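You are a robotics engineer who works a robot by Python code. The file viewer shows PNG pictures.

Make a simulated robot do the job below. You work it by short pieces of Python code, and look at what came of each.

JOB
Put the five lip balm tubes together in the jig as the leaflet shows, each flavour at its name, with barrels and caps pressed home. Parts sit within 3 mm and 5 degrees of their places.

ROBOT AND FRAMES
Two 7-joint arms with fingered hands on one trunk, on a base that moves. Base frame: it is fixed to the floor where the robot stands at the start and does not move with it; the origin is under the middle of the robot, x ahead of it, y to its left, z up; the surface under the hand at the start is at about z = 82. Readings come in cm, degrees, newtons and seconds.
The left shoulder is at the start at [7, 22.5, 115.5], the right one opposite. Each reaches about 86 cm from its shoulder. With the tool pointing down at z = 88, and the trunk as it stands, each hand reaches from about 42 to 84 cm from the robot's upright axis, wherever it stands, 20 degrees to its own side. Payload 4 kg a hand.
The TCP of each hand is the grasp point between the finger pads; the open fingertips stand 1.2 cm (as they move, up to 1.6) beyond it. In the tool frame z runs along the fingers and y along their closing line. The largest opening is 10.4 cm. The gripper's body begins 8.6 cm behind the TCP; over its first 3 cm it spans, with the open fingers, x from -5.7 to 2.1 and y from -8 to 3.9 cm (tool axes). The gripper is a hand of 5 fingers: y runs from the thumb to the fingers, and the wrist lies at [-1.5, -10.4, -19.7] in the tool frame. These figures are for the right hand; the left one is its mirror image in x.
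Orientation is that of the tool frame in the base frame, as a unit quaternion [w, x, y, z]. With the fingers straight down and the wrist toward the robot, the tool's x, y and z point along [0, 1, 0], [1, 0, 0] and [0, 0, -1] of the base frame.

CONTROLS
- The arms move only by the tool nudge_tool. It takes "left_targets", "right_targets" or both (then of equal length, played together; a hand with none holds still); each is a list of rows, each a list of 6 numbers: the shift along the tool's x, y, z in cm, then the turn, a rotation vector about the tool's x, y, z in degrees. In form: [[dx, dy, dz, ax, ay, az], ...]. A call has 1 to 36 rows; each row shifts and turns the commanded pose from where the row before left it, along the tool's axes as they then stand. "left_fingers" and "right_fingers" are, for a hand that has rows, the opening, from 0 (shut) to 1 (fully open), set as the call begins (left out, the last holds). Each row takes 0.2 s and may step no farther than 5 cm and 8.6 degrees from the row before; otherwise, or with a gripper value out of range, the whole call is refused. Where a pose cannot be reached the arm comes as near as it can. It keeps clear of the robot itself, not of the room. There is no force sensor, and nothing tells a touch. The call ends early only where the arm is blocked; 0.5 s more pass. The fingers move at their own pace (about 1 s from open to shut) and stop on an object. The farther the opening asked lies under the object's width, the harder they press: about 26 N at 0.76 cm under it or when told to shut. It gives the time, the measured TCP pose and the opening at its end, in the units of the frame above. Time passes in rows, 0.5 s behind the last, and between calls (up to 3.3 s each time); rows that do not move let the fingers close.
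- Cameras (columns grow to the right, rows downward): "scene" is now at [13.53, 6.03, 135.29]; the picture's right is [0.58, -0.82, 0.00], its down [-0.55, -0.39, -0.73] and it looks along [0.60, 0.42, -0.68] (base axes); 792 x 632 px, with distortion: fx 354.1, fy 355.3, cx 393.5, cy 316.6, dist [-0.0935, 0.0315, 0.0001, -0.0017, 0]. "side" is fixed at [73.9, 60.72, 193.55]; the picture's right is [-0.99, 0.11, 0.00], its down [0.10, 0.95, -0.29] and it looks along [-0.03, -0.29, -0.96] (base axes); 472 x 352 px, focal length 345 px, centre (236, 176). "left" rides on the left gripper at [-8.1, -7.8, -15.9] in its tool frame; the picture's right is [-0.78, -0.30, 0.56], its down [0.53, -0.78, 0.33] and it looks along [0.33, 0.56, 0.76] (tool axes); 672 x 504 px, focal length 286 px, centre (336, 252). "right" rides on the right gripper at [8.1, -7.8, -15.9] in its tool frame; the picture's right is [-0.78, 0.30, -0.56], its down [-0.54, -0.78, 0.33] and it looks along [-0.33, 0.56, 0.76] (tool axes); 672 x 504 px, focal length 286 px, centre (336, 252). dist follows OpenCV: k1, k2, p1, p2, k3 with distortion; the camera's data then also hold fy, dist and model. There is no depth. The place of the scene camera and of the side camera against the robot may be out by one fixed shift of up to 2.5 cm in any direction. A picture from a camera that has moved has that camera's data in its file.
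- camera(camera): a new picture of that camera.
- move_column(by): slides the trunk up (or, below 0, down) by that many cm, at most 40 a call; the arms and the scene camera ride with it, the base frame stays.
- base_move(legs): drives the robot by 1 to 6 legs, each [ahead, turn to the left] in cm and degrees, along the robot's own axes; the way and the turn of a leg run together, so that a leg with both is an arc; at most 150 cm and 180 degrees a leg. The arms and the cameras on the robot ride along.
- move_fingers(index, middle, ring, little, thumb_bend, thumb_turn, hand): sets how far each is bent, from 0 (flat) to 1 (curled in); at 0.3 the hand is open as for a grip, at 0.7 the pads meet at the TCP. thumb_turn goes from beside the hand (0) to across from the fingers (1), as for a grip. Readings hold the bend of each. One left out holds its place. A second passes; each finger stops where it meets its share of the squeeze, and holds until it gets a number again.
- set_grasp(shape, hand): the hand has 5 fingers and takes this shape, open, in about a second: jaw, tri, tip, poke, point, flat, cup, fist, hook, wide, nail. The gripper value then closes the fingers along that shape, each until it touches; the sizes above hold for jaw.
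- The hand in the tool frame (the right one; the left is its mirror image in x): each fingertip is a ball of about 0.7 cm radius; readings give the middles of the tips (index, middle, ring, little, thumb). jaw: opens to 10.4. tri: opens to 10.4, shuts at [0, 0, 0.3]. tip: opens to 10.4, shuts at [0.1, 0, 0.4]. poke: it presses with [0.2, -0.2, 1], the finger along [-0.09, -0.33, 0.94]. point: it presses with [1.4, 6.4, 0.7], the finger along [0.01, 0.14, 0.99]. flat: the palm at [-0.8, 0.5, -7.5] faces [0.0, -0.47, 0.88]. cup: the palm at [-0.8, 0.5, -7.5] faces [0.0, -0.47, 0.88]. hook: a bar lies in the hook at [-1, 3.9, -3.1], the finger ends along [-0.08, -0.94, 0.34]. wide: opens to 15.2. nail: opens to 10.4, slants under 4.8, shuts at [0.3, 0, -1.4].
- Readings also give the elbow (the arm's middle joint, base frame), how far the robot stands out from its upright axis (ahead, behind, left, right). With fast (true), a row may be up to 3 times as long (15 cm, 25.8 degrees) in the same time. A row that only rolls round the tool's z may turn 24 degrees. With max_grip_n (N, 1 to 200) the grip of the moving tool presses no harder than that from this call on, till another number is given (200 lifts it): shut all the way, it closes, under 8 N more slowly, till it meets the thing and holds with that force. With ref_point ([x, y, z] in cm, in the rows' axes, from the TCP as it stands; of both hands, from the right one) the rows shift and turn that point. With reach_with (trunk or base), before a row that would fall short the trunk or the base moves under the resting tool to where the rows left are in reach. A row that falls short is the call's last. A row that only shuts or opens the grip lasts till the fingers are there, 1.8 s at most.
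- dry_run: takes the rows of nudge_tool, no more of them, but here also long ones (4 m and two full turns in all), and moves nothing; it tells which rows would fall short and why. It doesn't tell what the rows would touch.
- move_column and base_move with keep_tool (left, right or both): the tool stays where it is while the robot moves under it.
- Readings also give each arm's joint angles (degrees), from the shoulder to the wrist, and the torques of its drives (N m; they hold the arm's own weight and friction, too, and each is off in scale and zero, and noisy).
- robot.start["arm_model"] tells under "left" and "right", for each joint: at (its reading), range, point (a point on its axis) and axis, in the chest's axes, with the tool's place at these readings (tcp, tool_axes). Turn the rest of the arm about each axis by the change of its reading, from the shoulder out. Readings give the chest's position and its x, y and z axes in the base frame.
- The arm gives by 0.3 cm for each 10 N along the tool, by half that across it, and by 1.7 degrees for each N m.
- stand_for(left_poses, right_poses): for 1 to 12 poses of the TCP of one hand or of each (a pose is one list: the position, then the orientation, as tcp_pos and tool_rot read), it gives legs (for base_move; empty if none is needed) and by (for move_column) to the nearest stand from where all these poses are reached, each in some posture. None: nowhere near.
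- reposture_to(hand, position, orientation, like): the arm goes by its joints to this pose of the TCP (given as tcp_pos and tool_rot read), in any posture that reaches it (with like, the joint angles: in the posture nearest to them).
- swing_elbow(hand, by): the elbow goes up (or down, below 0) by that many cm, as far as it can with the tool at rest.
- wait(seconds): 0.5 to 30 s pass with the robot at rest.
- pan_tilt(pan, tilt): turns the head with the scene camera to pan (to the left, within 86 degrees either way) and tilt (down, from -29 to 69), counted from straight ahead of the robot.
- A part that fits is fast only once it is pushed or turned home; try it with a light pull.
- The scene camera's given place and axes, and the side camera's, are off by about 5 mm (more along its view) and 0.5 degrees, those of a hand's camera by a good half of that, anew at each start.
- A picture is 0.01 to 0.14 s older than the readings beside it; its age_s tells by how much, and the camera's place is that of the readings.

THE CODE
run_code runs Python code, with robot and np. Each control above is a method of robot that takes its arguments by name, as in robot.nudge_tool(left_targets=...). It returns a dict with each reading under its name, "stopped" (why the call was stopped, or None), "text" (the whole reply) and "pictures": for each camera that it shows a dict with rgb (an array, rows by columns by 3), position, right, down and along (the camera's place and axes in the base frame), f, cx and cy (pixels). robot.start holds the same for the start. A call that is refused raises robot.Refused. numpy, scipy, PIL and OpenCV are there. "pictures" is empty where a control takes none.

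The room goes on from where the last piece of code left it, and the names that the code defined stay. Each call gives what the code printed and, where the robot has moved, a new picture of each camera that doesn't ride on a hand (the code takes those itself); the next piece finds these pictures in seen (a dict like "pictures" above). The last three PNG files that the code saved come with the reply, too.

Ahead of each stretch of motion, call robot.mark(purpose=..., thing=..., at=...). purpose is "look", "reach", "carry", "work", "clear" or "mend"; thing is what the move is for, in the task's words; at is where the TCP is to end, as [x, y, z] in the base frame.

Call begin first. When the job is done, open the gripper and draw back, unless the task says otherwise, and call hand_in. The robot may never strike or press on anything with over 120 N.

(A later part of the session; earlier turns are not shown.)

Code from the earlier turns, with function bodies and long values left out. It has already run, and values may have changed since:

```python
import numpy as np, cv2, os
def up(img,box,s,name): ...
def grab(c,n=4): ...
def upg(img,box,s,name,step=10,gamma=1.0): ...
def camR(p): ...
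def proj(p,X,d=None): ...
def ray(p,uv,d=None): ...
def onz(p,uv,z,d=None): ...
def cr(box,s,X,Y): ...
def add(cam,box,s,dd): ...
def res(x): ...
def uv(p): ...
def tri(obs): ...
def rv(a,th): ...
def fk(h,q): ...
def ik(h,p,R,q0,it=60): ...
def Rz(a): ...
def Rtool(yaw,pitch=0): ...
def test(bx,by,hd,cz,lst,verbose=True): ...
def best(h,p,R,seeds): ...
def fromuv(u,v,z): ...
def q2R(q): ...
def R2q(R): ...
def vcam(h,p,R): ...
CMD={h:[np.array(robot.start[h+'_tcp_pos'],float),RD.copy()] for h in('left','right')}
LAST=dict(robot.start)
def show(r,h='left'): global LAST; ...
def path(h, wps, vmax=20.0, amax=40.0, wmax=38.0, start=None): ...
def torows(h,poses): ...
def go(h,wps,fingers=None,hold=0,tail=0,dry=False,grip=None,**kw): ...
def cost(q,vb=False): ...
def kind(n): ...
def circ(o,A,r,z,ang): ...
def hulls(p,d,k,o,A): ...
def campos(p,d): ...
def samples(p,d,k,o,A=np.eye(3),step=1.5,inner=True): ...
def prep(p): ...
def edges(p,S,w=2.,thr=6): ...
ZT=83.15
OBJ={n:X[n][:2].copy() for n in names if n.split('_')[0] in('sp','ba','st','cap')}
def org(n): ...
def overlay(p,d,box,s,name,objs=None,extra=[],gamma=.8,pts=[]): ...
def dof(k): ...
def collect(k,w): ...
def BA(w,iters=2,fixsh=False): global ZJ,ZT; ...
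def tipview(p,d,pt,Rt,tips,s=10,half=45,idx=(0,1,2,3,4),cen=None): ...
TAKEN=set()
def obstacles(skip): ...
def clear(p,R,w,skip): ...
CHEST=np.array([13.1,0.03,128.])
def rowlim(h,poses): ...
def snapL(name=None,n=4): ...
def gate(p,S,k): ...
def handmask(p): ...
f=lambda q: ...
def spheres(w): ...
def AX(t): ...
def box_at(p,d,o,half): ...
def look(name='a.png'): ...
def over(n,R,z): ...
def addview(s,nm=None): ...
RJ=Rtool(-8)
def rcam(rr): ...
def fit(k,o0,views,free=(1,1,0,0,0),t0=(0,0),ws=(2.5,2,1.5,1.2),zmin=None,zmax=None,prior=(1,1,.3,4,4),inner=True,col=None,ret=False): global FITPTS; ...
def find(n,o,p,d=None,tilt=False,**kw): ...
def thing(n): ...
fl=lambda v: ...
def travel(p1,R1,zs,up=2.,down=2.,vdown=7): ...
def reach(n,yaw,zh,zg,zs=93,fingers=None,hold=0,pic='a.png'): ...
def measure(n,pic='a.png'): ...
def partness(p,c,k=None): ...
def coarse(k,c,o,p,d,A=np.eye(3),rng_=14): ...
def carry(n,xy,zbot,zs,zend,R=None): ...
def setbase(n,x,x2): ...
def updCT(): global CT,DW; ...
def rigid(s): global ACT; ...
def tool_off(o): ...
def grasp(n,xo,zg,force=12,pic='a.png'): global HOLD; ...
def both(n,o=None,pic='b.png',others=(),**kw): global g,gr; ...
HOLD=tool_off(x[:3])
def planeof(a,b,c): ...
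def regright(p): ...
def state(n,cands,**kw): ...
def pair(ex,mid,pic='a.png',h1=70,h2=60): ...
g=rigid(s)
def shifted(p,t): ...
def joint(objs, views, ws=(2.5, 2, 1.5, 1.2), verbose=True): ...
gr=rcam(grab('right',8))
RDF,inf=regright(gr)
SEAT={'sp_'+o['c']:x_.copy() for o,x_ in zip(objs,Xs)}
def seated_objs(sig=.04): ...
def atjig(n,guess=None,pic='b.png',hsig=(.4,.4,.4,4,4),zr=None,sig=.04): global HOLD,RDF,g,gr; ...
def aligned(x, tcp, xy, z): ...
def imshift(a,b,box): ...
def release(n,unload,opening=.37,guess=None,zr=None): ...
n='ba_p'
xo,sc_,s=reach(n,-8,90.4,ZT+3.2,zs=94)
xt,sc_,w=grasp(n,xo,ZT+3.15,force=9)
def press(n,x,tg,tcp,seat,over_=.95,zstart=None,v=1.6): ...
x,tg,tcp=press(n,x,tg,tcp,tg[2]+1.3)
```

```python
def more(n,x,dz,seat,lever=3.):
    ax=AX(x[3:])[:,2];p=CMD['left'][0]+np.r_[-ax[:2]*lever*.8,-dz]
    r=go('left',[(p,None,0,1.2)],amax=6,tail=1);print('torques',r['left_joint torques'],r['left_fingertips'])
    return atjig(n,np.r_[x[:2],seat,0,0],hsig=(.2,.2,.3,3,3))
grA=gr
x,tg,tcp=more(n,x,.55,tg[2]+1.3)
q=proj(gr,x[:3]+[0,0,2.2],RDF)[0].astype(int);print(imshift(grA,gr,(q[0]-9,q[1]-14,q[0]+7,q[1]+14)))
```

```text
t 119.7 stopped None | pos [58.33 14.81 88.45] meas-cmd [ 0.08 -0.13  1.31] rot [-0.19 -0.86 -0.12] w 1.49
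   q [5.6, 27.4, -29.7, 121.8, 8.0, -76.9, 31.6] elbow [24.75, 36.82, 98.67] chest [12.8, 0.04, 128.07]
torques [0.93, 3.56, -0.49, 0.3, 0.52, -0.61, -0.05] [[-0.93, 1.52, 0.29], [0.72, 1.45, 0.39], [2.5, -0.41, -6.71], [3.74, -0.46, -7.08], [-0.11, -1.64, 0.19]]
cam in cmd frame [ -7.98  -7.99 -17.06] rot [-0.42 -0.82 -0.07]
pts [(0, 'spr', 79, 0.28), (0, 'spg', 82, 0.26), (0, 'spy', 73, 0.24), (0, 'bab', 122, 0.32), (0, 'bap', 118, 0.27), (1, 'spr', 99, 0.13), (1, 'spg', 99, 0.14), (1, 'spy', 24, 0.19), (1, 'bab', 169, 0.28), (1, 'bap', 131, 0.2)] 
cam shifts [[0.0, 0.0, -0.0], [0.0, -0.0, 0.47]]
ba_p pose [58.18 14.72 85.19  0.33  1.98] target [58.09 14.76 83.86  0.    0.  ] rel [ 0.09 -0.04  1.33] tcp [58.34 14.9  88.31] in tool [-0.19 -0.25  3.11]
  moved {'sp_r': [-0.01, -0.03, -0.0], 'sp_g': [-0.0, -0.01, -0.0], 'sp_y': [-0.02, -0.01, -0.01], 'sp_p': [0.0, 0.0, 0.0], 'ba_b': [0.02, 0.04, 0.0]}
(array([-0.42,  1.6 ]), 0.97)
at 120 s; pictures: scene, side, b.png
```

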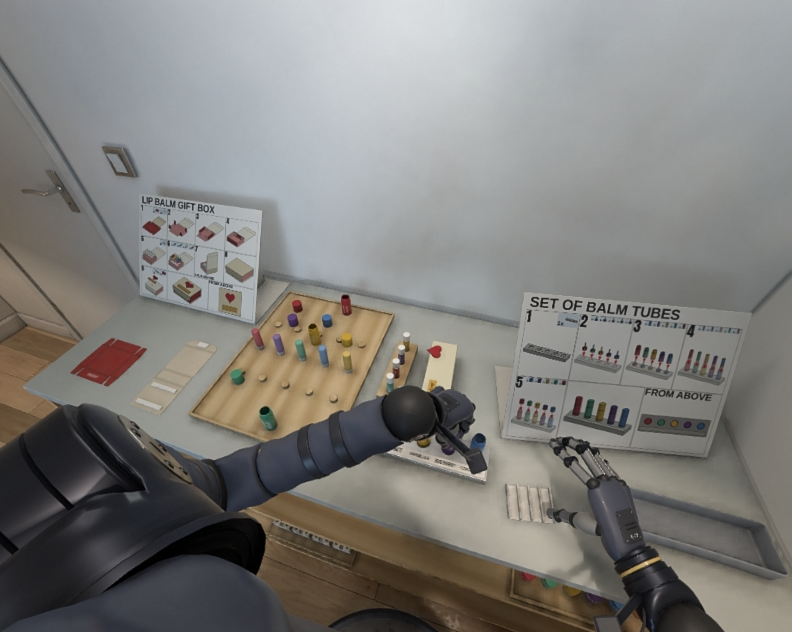

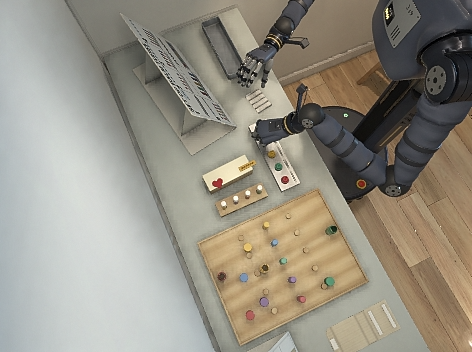

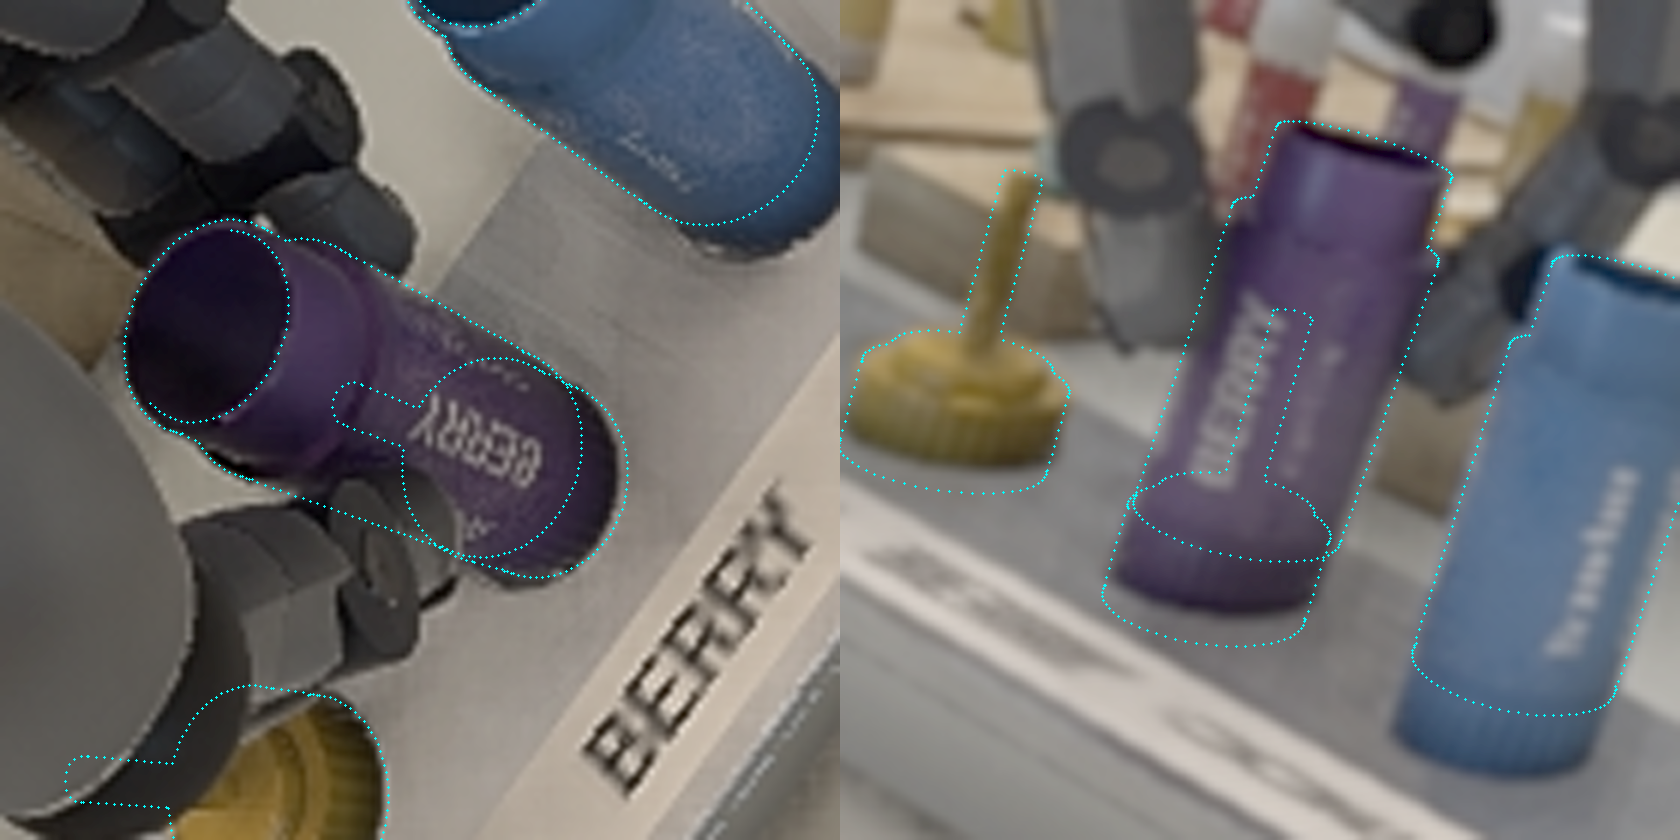

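```python
x=release(n,1.1,guess=np.r_[x[:3],0,0]);SEAT[n]=np.r_[x[:3],0,0]
assert np.hypot(*x[3:])<3 and x[2]-SEAT['sp_p'][2]<1.42
n='ba_y';print([(y_,clear(np.r_[OBJ[n],ZT+3.15],Rtool(y_),3.8,TAKEN|{n})) for y_ in(-8,5,20)])
xo,sc_,s=reach(n,-8,90.6,ZT+3.15,zs=94)
```

```text
t 120.8 stopped None | pos [58.23 14.84 88.46] meas-cmd [-0.02 -0.1   0.22] rot [-0.05  0.02 -0.11] w 1.46
   q [5.9, 27.3, -29.7, 122.3, 8.3, -78.3, 31.5] elbow [24.39, 36.62, 98.52] chest [13.14, -0.01, 128.01]
t 122.4 stopped None | pos [58.17 14.86 88.4 ] meas-cmd [-0.08 -0.08  0.16] rot [-0.05  0.02 -0.11] w 3.78
   q [5.9, 27.3, -29.7, 122.2, 8.4, -78.2, 31.5] elbow [24.39, 36.62, 98.52] chest [13.15, -0.02, 128.02]
cam in cmd frame [ -8.06  -8.06 -16.19] rot [-0.18 -0.04 -0.06]
pts [(0, 'spr', 80, 0.23), (0, 'spg', 84, 0.19), (0, 'spy', 36, 0.23), (0, 'bab', 135, 0.33), (0, 'bap', 125, 0.19), (1, 'spr', 99, 0.11), (1, 'spg', 98, 0.15), (1, 'spy', 15, 0.45), (1, 'bab', 168, 0.28), (1, 'bap', 148, 0.14)] 
cam shifts [[0.0, -0.0, -0.0], [0.03, -0.05, 0.03]]
ba_p pose [58.02 14.68 85.2  -0.05  1.92] target [58.09 14.76 83.86  0.    0.  ] rel [-0.07 -0.08  1.34] tcp [58.2  14.85 88.39] in tool [-0.19 -0.22  3.18]
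  moved {'sp_r': [-0.01, -0.0, 0.01], 'sp_g': [-0.0, 0.01, 0.01], 'sp_y': [-0.02, 0.0, -0.0], 'sp_p': [0.0, 0.0, 0.0], 'ba_b': [-0.01, 0.02, 0.01]}
[(-8, (np.float64(1.028526199458563), 'st_g')), (5, (np.float64(0.5474651415252596), 'st_g')), (20, (np.float64(0.49902917329982444), 'st_g'))]
t 126.2 stopped None | pos [64.14 56.54 90.75] meas-cmd [-0.01 -0.06  0.15] rot [0.   0.   0.13] w 3.76
   q [7.4, 56.3, 4.5, 75.2, 70.2, -58.8, -26.7] elbow [24.36, 49.99, 110.3] chest [12.98, 0.04, 127.93]
cam in cmd frame [ -8.11  -8.   -16.01] rot [-0.14 -0.05  0.21]
ba_y found [64.11 56.58 83.09] shift [-0.02 -0.06] [(195, 0.33)] 0.8 tool [0.03 0.01 7.53]
at 126 s; pictures: scene, side, b.png, a.png
```

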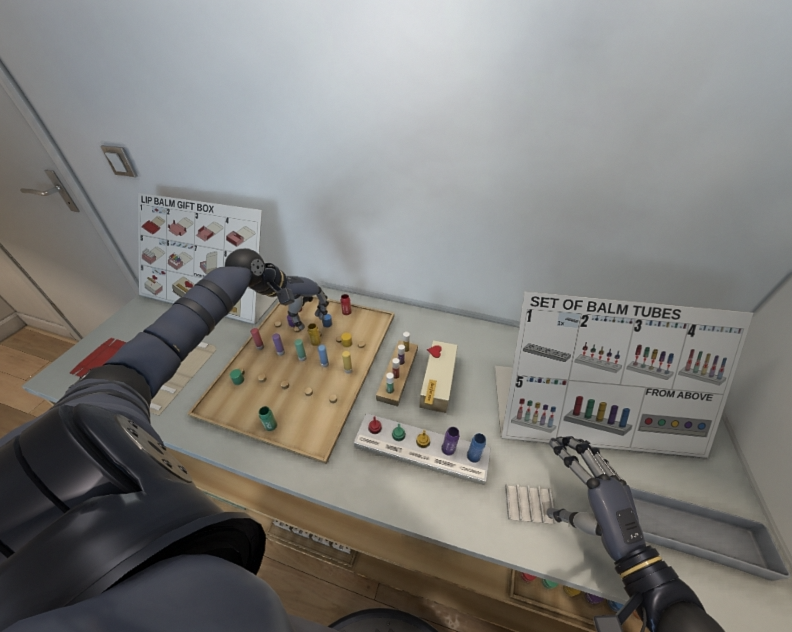

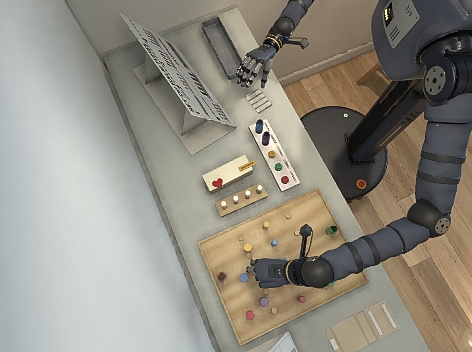

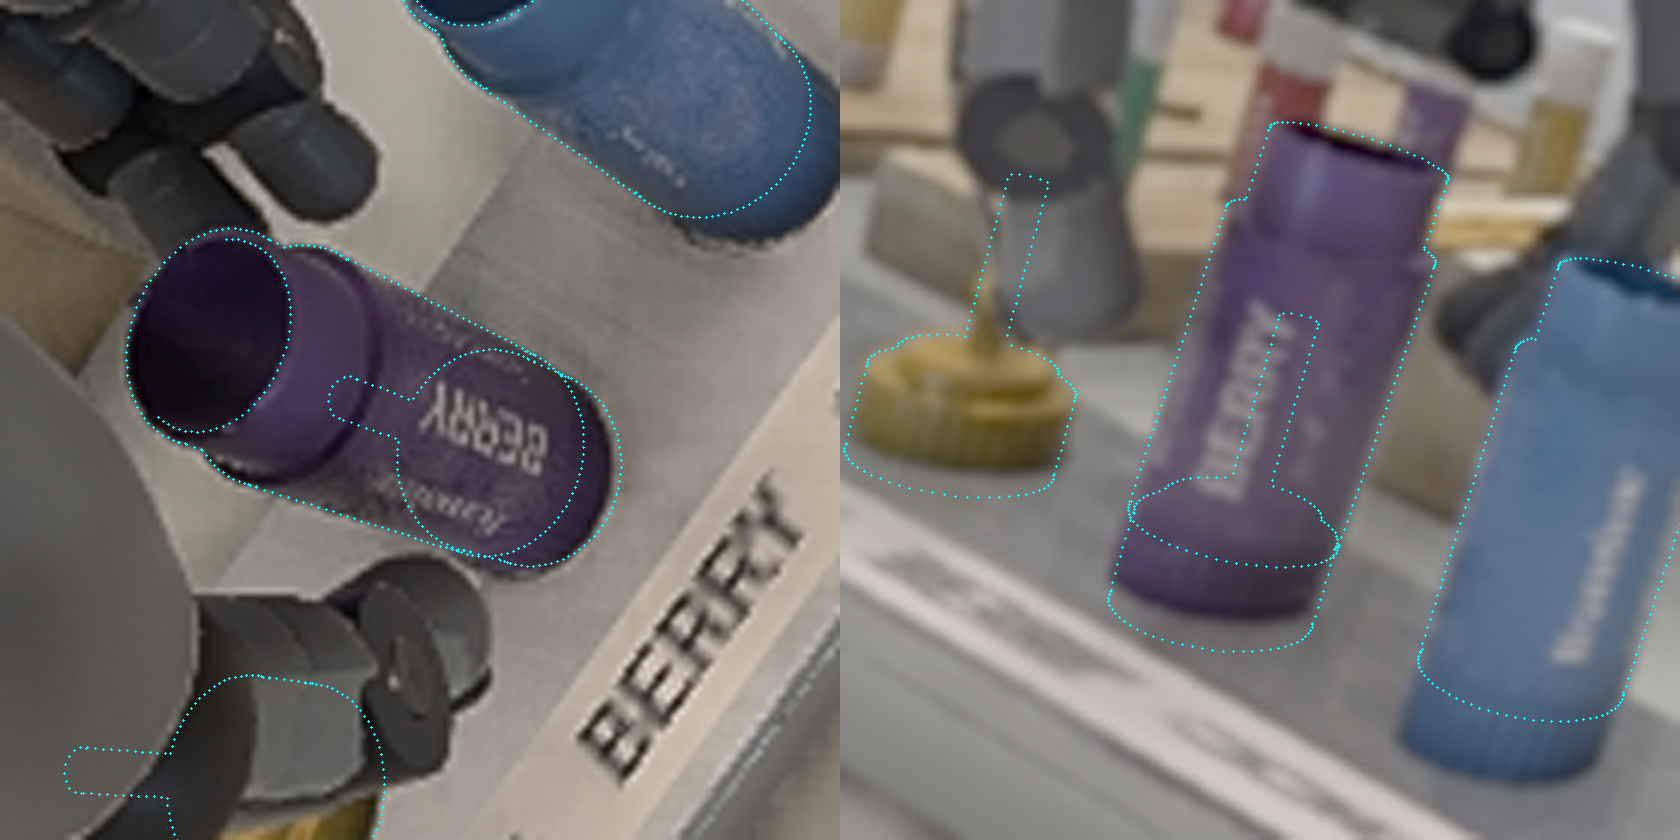

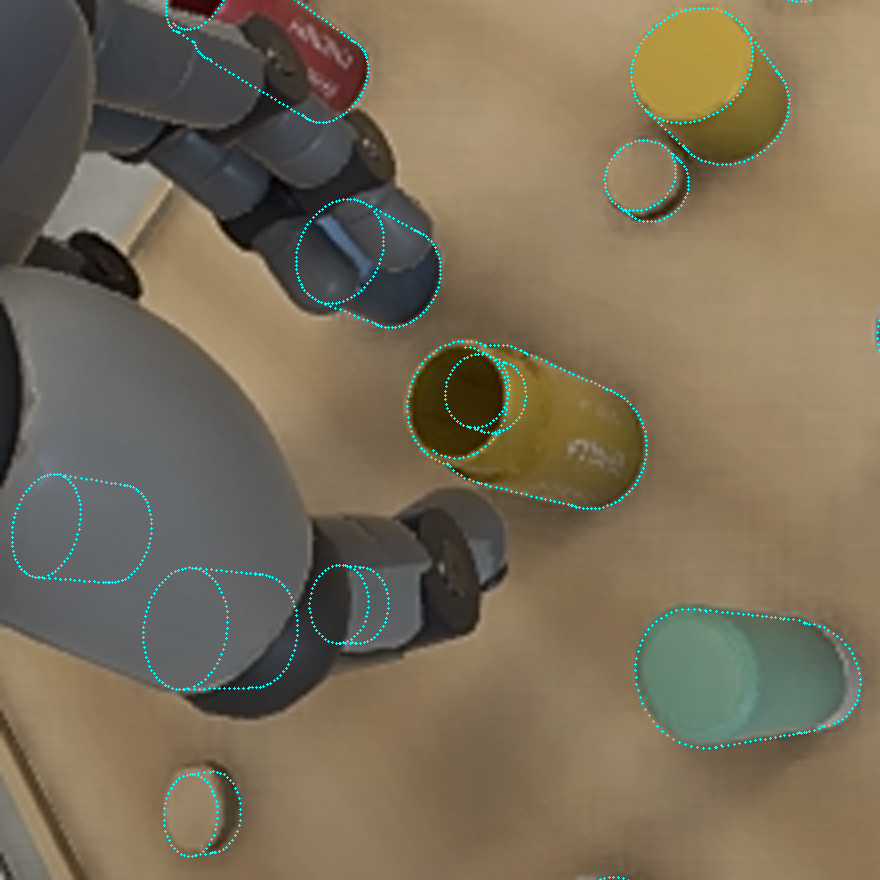

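```python
def seated_objs(sig=.04):
    L=[]
    for m,x_ in SEAT.items():
        k=kind(m);c=m[-1];top=[q for q in('ba','st','cap') if q+'_'+c in SEAT]
        o=dict(n=m,k=k,c=c,x=x_.copy(),sig=[sig,sig,sig*.7,0,0],over={'sp':0,'ba':1,'st':2,'cap':3}[k])
        if k=='sp':
            if top:continue
            o['zmin']=.7
        if k=='ba':
            o['zmin']=.1;o['sig']=[sig*1.5,sig*1.5,sig*.7,1,1]
            if 'st' in top:o['inner']=False;o['zmax']=4.41
            if 'cap' in top:o['zmax']=4.3
        if k=='st':continue
        if k=='cap':o['zmin']=.1;o['sig']=[sig*1.5,sig*1.5,sig,1,1]
        L.append(o)
    return L
def atjig(n,guess=None,pic='b.png',hsig=(.4,.4,.4,4,4),zr=None,sig=.04):
    global g,gr,RDF,HOLD,FITS
    s=look();g=rigid(s);gr=rcam(grab('right',6));RDF,inf=regright(gr);k=kind(n);c=n[-1]
    if guess is None:
        o=ACT[0]+ACT[1]@HOLD;o1,sc_=coarse(k,c,o,g,None,rng_=8);guess=np.r_[o1,0,0]
    objs=[o for o in seated_objs(sig) if o['n']!=n]
    h=dict(n=n,k=k,c=c,x=guess,sig=list(hsig),over={'sp':0,'ba':1,'st':2,'cap':3}[k],cup=False)
    if k=='st':h['zmin']=1.1
    if zr:h['zmin'],h['zmax']=zr
    objs.append(h);Xs,T=joint(objs,[(gr,RDF,0,()),(g,None,.15,())],ws=(3.5,2.5,2,1.5,1.2),verbose=False);g=shifted(g,T[1])
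    FITS={o['n']:x_ for o,x_ in zip(objs,Xs)};tg=[x_ for o,x_ in zip(objs,Xs) if o['c']==c and o['n']!=n];x=Xs[-1]
    print(n,'pose',x,'target',tg[0] if tg else None,'rel',(x-tg[0])[:3] if tg else None,'tcp',ACT[0]+T[1],'in tool',ACT[1].T@(x[:3]-ACT[0]-T[1]),'shift',T[1])
    print('  moved',{o['n']:np.r_[(x_-o['x'])[:3],x_[3:]].round(2).tolist() for o,x_ in zip(objs[:-1],Xs)})
    pair([(o['k'],x_[:3],AX(x_[3:])) for o,x_ in zip(objs,Xs)],x[:3]+[0,0,1.5],pic)
    return x,(tg[0] if tg else None),ACT[0]+T[1]
xt,sc_,w=grasp(n,xo,ZT+3.15,force=9)
assert sc_>.3 and 1.4<w<2.5 and np.hypot(*xt[3:])<4
carry(n,SEAT['sp_y'][:2]+[.08,0],86.7,95,85.15)
print(LAST['left_fingertips'],LAST['left_joint torques'])
x,tg,tcp=atjig(n)
```

```text
t 127.6 stopped None | pos [63.98 56.54 86.41] meas-cmd [-0.22 -0.05  0.17] rot [-0.16  0.01  0.13] w 3.76
   q [7.9, 52.8, 2.8, 70.2, 69.7, -55.0, -31.2] elbow [24.8, 48.91, 108.51] chest [12.98, 0.04, 127.93]
t 129.3 stopped None | pos [63.98 56.55 86.44] meas-cmd [-0.22 -0.04  0.2 ] rot [-0.16  0.01  0.13] w 1.98
   q [7.9, 52.8, 2.9, 70.3, 69.6, -55.0, -31.2] elbow [24.8, 48.91, 108.51] chest [12.99, 0.03, 127.93]
cam in cmd frame [ -8.18  -8.13 -16.16] rot [-0.03 -0.03  0.32]
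ba_y held [0.01 0.07 3.27] tilt [1.6  0.51] [(229, 0.23)] 0.62 tips [[-0.92, 1.55, 0.44], [0.88, 1.63, 0.33], [0.01, -1.72, 0.31]]
t 133.1 stopped None | pos [56.29 19.72 90.27] meas-cmd [-0.24  0.04  0.3 ] rot [-0.16  0.01  0.13] w 1.96
   q [2.0, 35.7, -23.3, 127.8, 16.3, -78.2, 31.4] elbow [22.58, 41.22, 100.78] chest [12.98, 0.03, 127.93]
[[-0.92, 1.55, 0.44], [0.88, 1.63, 0.33], [2.46, -0.49, -6.7], [3.73, -0.62, -7.09], [0.01, -1.72, 0.31]] [7.25, 4.26, 3.36, 5.49, -0.41, 0.56, 0.03]
cam in cmd frame [ -8.01  -8.16 -16.  ] rot [ 0.05 -0.01  0.2 ]
ba_y pose [56.29 19.84 86.7   1.1   0.53] target [56.51 19.65 83.89  0.    0.  ] rel [-0.22  0.19  2.82] tcp [56.26 19.71 90.01] in tool [0.13 0.02 3.31] shift [-0.11 -0.03  0.01]
  moved {'sp_r': [0.0, 0.01, 0.02, 0.0, 0.0], 'sp_g': [0.0, 0.01, -0.0, 0.0, 0.0], 'sp_y': [-0.0, -0.02, -0.01, 0.0, 0.0], 'ba_b': [-0.02, 0.0, -0.01, 0.27, 0.18], 'ba_p': [-0.02, -0.0, -0.0, 0.28, 1.95]}
at 133 s; pictures: scene, side, a.png, b.png
```

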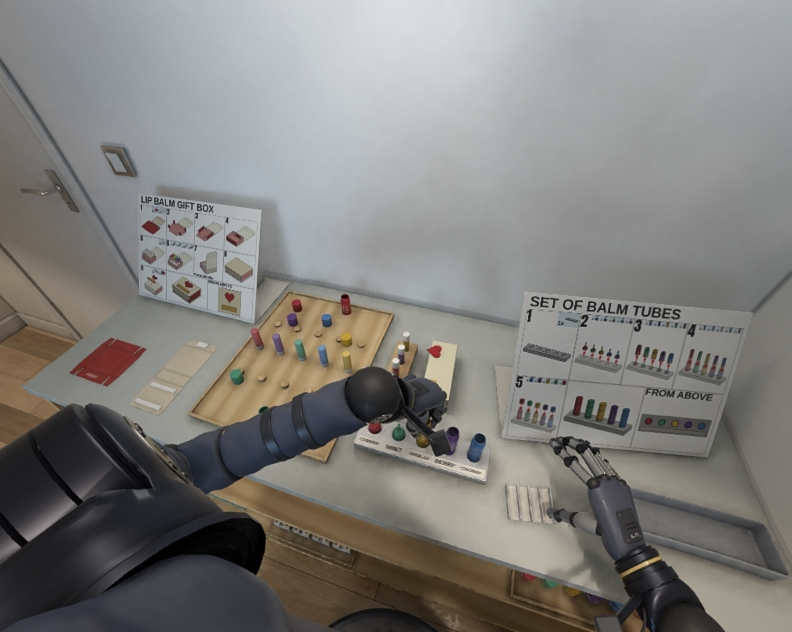

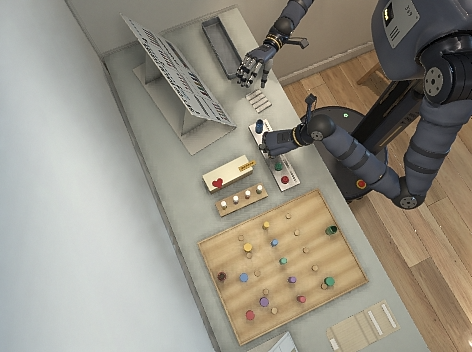

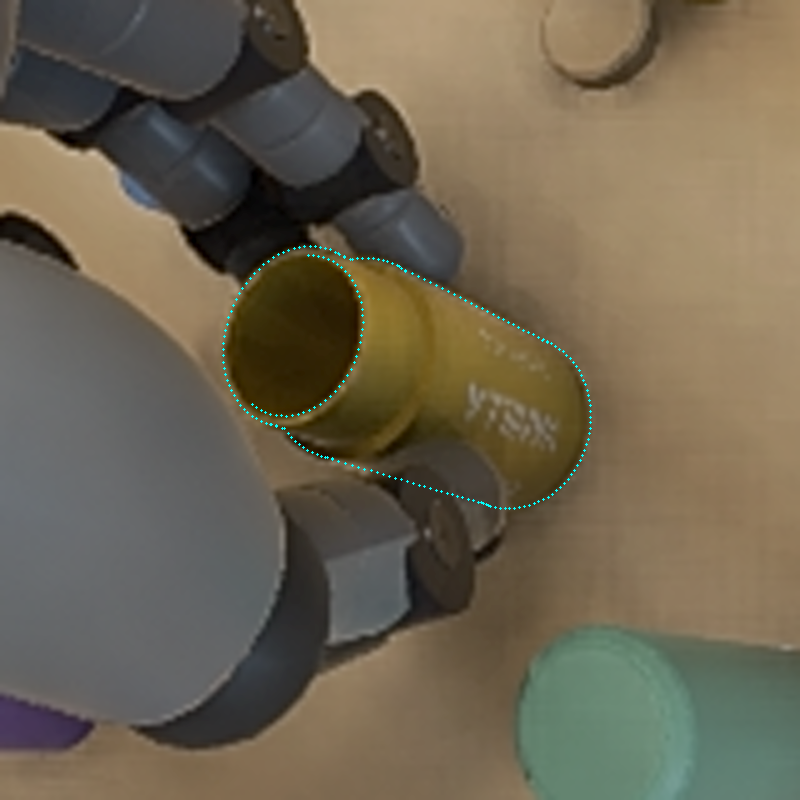

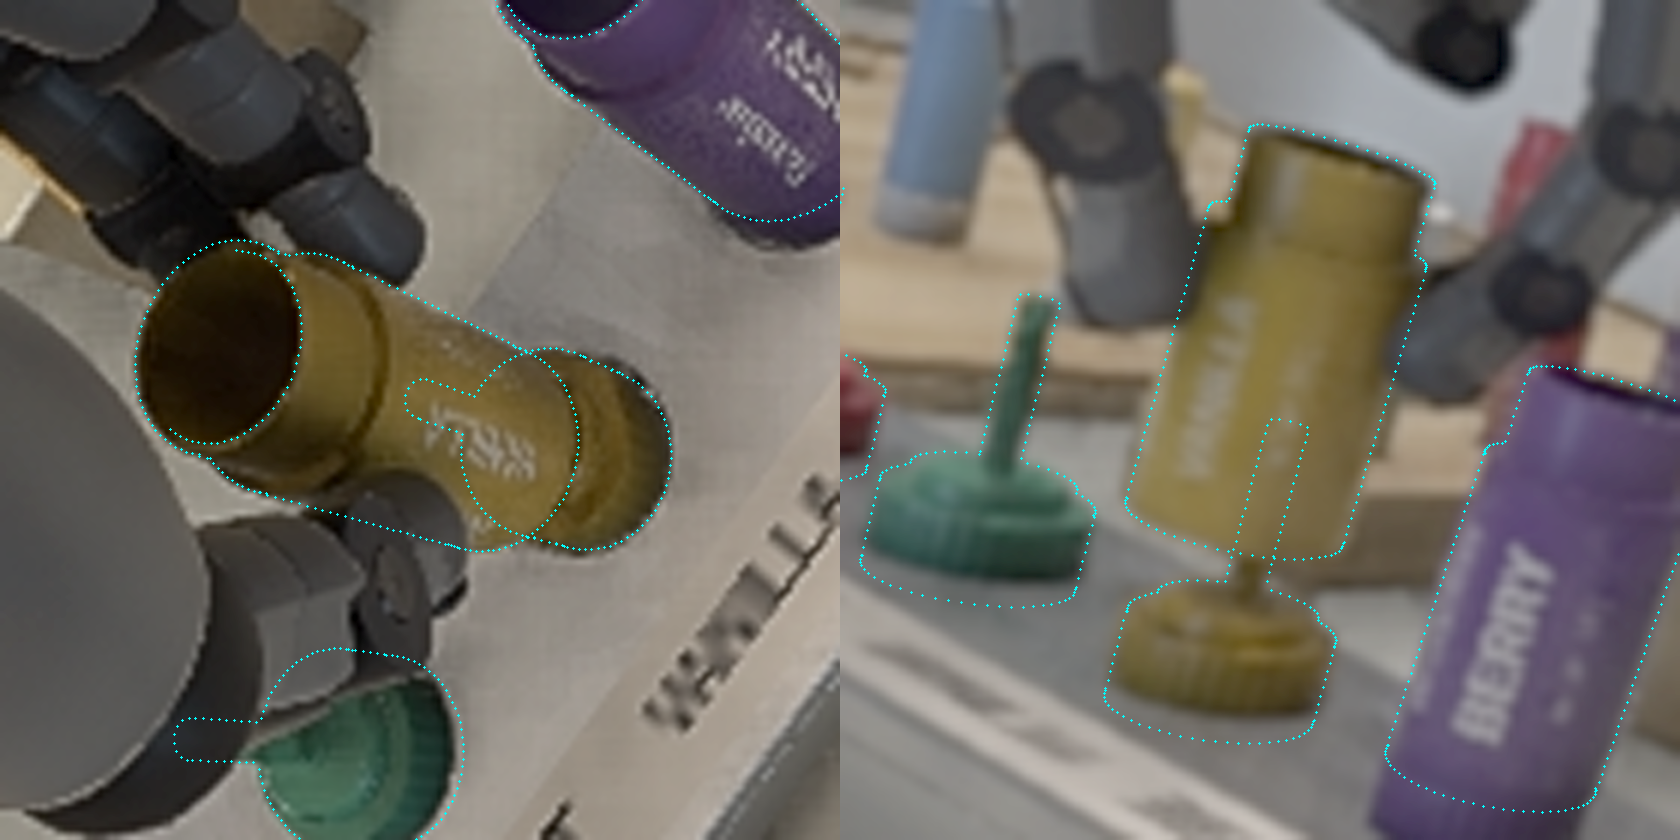

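```python
import inspect
def press(n,x,tg,tcp,seat,over_=.95,zstart=None,v=1.6,comp=(-.12,0,0)):
    p1,R=aligned(x,tcp,tg[:2],zstart if zstart is not None else x[2]-.05);p2,_=aligned(x,tcp,tg[:2],seat-over_)
    pm,_=aligned(x,tcp,tg[:2],seat+.3)
    robot.mark(purpose='work',thing=thing(n),at=fl(p2+[0,0,over_]))
    r=go('left',[(p1,R,.05,2.),(pm,R,0.05,v),(p2+comp,R,0,v)],amax=8,wmax=15,vmax=3,grip=200,fingers=0,tail=1);print('torques',r['left_joint torques'],r['left_fingertips'])
    return atjig(n,np.r_[tg[:2],seat,0,0],hsig=(.2,.2,.3,3,3))
SEAT['ba_p']=np.r_[SEAT['ba_p'][:3],0,0] if len(SEAT['ba_p'])>3 else SEAT['ba_p']
print({k:np.round(v,2).tolist() for k,v in SEAT.items()})
x,tg,tcp=press(n,x,tg,tcp,tg[2]+1.3,over_=1.4,zstart=86.3)
```

```text
{'sp_r': [53.4, 29.1, 83.96, 0.0, 0.0], 'sp_g': [54.87, 24.35, 83.93, 0.0, 0.0], 'sp_y': [56.52, 19.67, 83.9, 0.0, 0.0], 'sp_p': [58.09, 14.76, 83.86, 0.0, 0.0], 'sp_b': [59.71, 10.01, 83.86, 0.0, 0.0], 'ba_b': [59.77, 10.06, 85.16, 0.0, 0.0], 'ba_p': [58.02, 14.68, 85.2, 0.0, 0.0]}
t 135.6 stopped None | pos [56.58 19.46 88.25] meas-cmd [-0.02 -0.09  1.2 ] rot [-0.15 -1.16  0.15] w 1.75
   q [-0.3, 35.1, -23.5, 125.2, 14.3, -72.2, 31.3] elbow [21.7, 40.42, 100.48] chest [12.88, -0.1, 128.0]
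torques [-1.45, 4.81, -1.43, -1.18, 0.51, -1.1, -0.12] [[-0.99, 1.38, 0.37], [0.7, 1.61, 0.27], [2.51, -0.44, -6.52], [3.62, -0.61, -7.02], [0.29, -1.71, 0.27]]
cam in cmd frame [ -8.28  -8.3  -16.99] rot [-0.19 -1.27  0.25]
ba_y pose [56.53 19.47 85.19 -0.17  1.23] target [56.52 19.67 83.9   0.    0.  ] rel [ 0.01 -0.21  1.29] tcp [56.6  19.43 88.23] in tool [ 0.08 -0.19  3.03] shift [ 0.07 -0.01  0.45]
  moved {'sp_r': [0.0, -0.02, 0.01, 0.0, 0.0], 'sp_g': [0.0, -0.01, -0.01, 0.0, 0.0], 'sp_y': [0.0, 0.0, 0.0, 0.0, 0.0], 'ba_b': [-0.01, 0.02, -0.02, -0.02, 0.57], 'ba_p': [-0.02, 0.01, 0.0, 0.06, 2.0]}
at 136 s; pictures: scene, side, b.png
```

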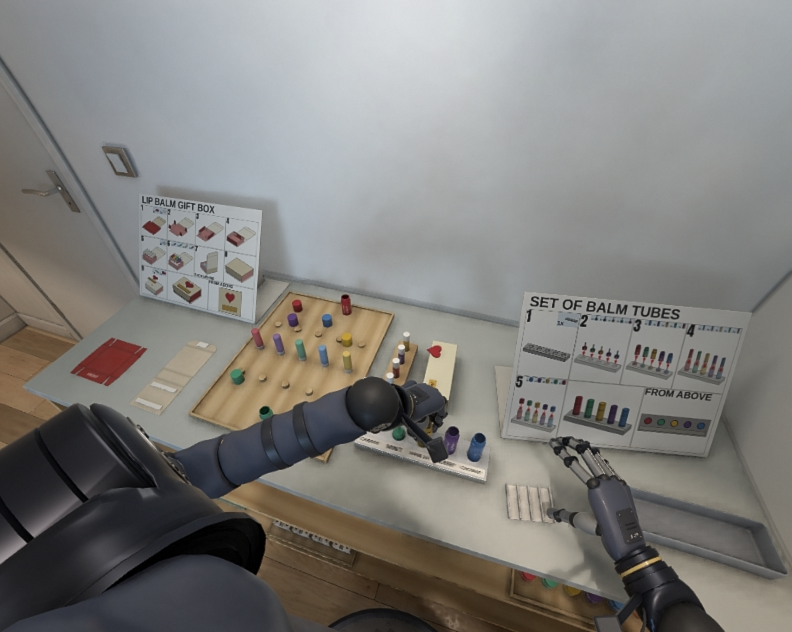

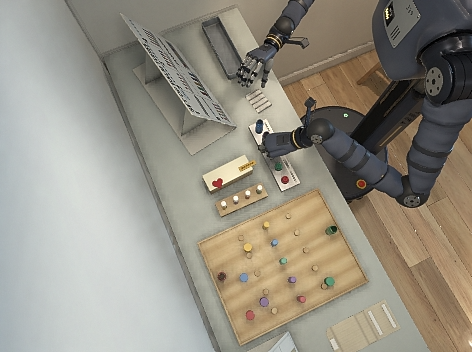

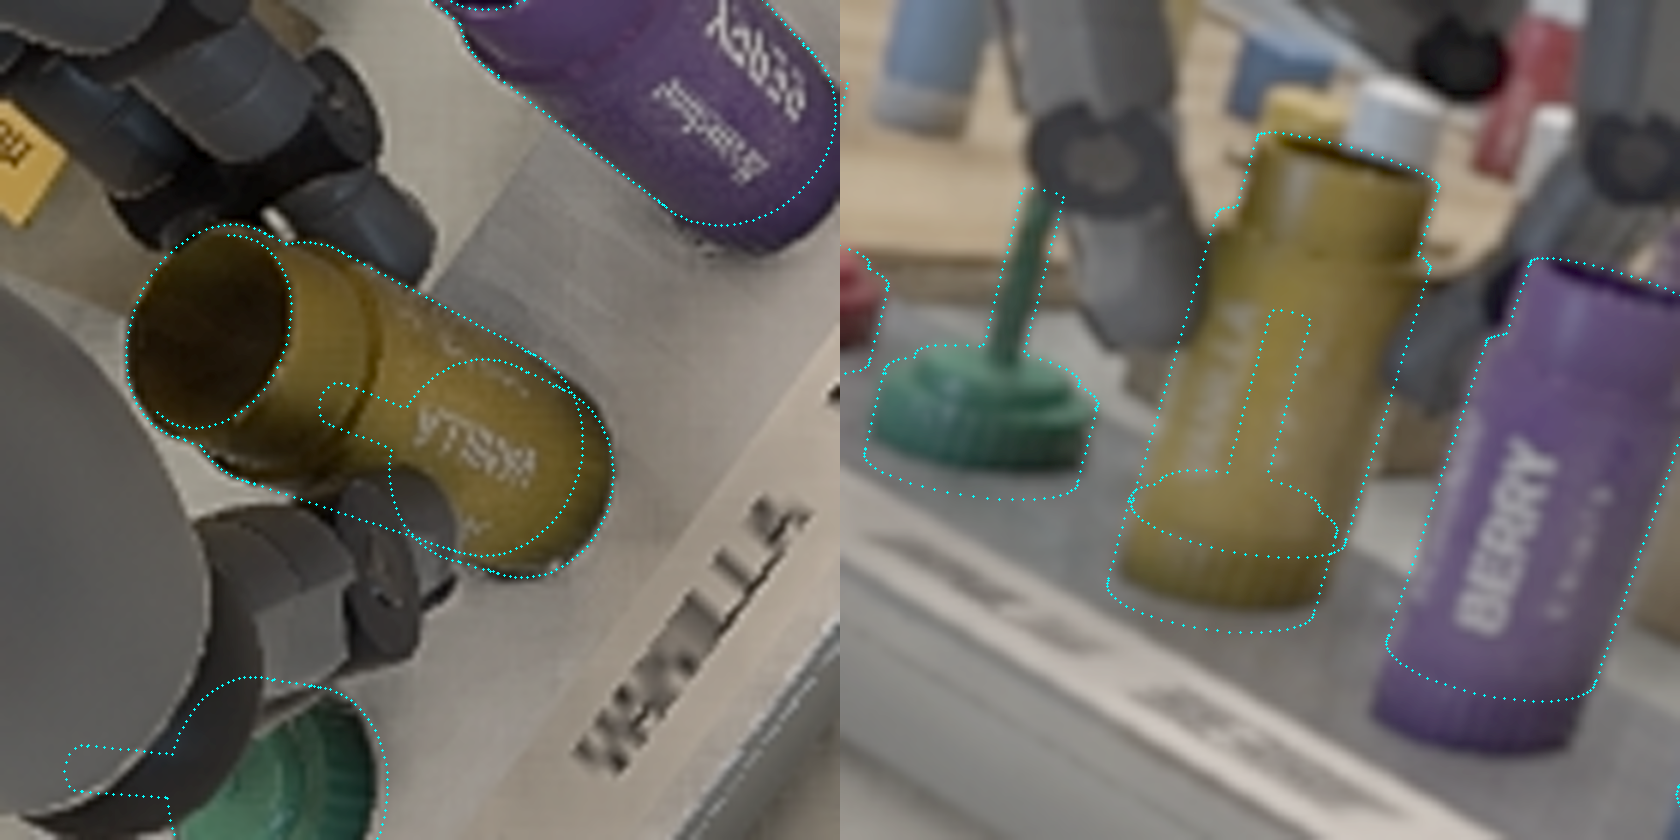

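```python
x=release(n,1.1,guess=np.r_[x[:3],0,0]); print(x)
SEAT[n]=np.r_[x[:3],0,0]
for yaw in (-8,0,10,20,30,40):
    R=Rtool(yaw)
    for m in ('ba_g','ba_r'):
        p=over(m,R,ZT+3.15)
        print(yaw,m,p.round(1),clear(p,R,.37,TAKEN|{m}), ik('left',p-CHEST,R,None)[1:] if False else '')
```

```text
t 136.5 stopped None | pos [56.67 19.44 88.5 ] meas-cmd [ 0.07 -0.11  0.35] rot [-0.11 -0.52  0.14] w 1.7
   q [0.1, 35.2, -23.4, 125.7, 15.0, -73.4, 31.3] elbow [22.05, 40.73, 100.37] chest [13.12, -0.01, 127.84]
t 138.0 stopped None | pos [56.54 19.59 88.34] meas-cmd [-0.06  0.04  0.19] rot [-0.01 -0.28  0.05] w 3.98
   q [0.0, 35.2, -23.5, 125.4, 15.0, -73.4, 31.3] elbow [21.6, 40.84, 100.39] chest [13.15, 0.01, 127.86]
cam in cmd frame [ -8.11  -7.96 -16.01] rot [-0.08 -0.31  0.26]
ba_y pose [56.5  19.55 85.18 -0.17  1.11] target [56.52 19.67 83.9   0.    0.  ] rel [-0.02 -0.13  1.28] tcp [56.52 19.49 88.21] in tool [ 0.11 -0.08  3.03] shift [-0.08 -0.02  0.  ]
  moved {'sp_r': [-0.0, -0.01, 0.01, 0.0, 0.0], 'sp_g': [-0.03, 0.0, -0.01, 0.0, 0.0], 'sp_y': [0.0, 0.0, 0.0, 0.0, 0.0], 'ba_b': [-0.03, 0.01, -0.01, -0.0, 0.51], 'ba_p': [-0.02, 0.01, 0.01, 0.17, 1.95]}
[56.5  19.55 85.18 -0.17  1.11]
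-8 ba_g [41.5 47.4 86.2] (np.float64(7.268959688637256), 'pg_7') 
-8 ba_r [77.3 57.5 86.2] (np.float64(3.4091682517829796), 'cap_b') 
0 ba_g [41.5 47.4 86.2] (np.float64(7.190262342816213), 'pg_7') 
0 ba_r [77.3 57.5 86.2] (np.float64(3.43768116122485), 'cap_b') 
10 ba_g [41.5 47.4 86.2] (np.float64(7.160597445763537), 'pg_7') 
10 ba_r [77.3 57.5 86.2] (np.float64(3.5220489895654987), 'cap_b') 
20 ba_g [41.5 47.4 86.2] (np.float64(7.208592841281375), 'pg_7') 
20 ba_r [77.3 57.6 86.2] (np.float64(3.656129167729252), 'cap_b') 
30 ba_g [41.5 47.4 86.2] (np.float64(7.331633372587191), 'pg_7') 
30 ba_r [77.3 57.6 86.2] (np.float64(3.8248999213987713), 'cap_b') 
40 ba_g [41.5 47.5 86.2] (np.float64(7.523209405596969), 'pg_7') 
40 ba_r [77.3 57.6 86.2] (np.float64(3.999566306770728), 'cap_b') 
at 138 s; pictures: scene, side, b.png
```

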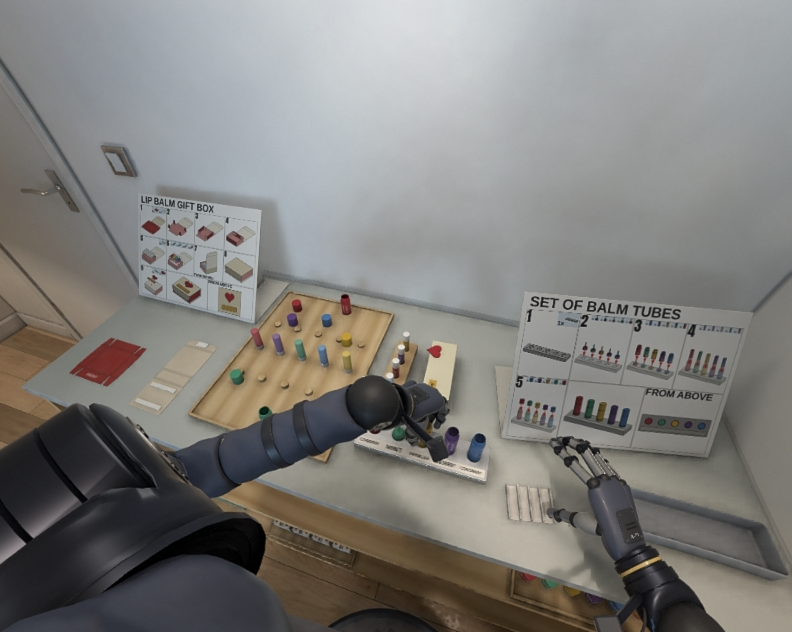

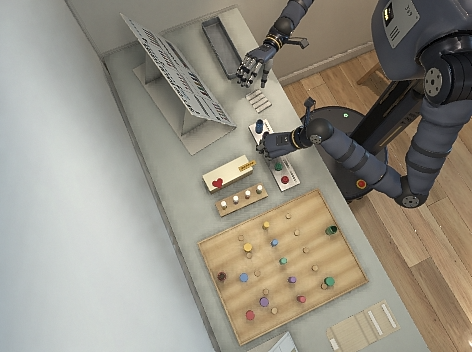

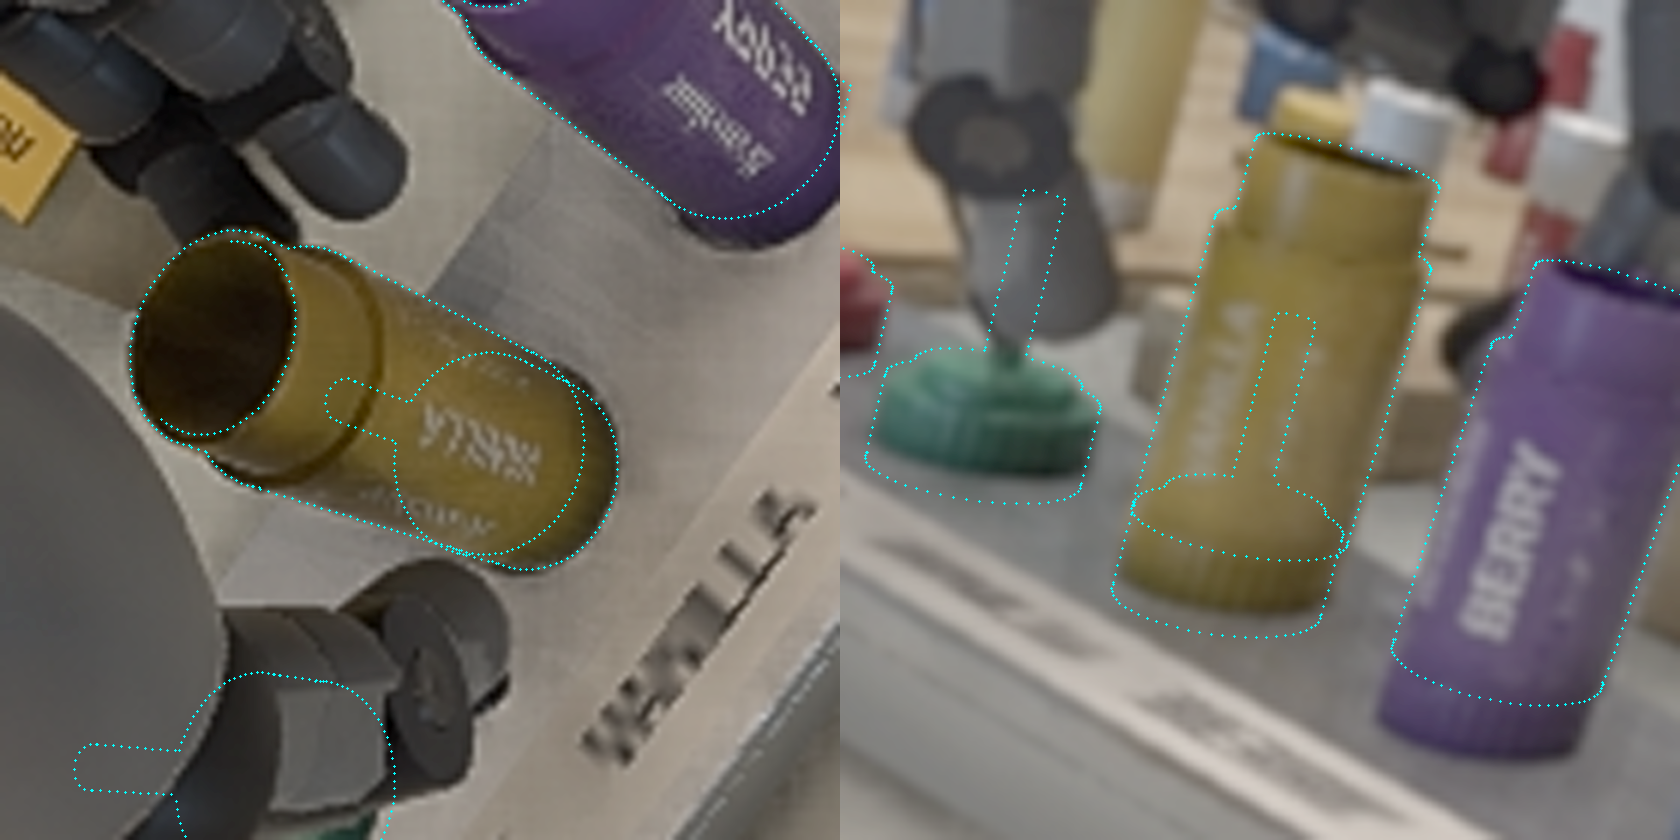

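```python
SEAT['ba_y']=x.copy(); SEAT['ba_p']=FITS['ba_p'].copy(); SEAT['ba_b']=FITS['ba_b'].copy()
n='ba_g'
R=Rtool(-8);p=over(n,R,90.6)
go('left',travel(p,R,94),dry=True)
xo,sc_,s=reach(n,-8,90.6,ZT+3.15,zs=94)
```

```text
14 every row is in reach
left fingertips at the last pose, as now bent (base frame): [[43.9, 46.2, 90.3], [44.2, 47.8, 90.3], [41.0, 50.0, 96.4], [41.1, 51.1, 97.1], [38.7, 47.9, 90.4]]
t 141.3 stopped None | pos [41.21 47.28 90.61] meas-cmd [-0.27 -0.14  0.01] rot [-0.17 -0.15 -0.03] w 3.98
   q [-48.1, 33.8, 45.9, 121.8, 66.9, -59.8, -23.6] elbow [0.96, 41.83, 109.19] chest [13.15, 0.03, 127.89]
cam in cmd frame [ -8.13  -8.13 -15.89] rot [-0.23 -0.21  0.12]
ba_g found [41.59 47.5  83.09] shift [0.13 0.04] [(178, 0.18)] 0.59 tool [0.19 0.16 7.47]
at 141 s; pictures: scene, side, a.png
```

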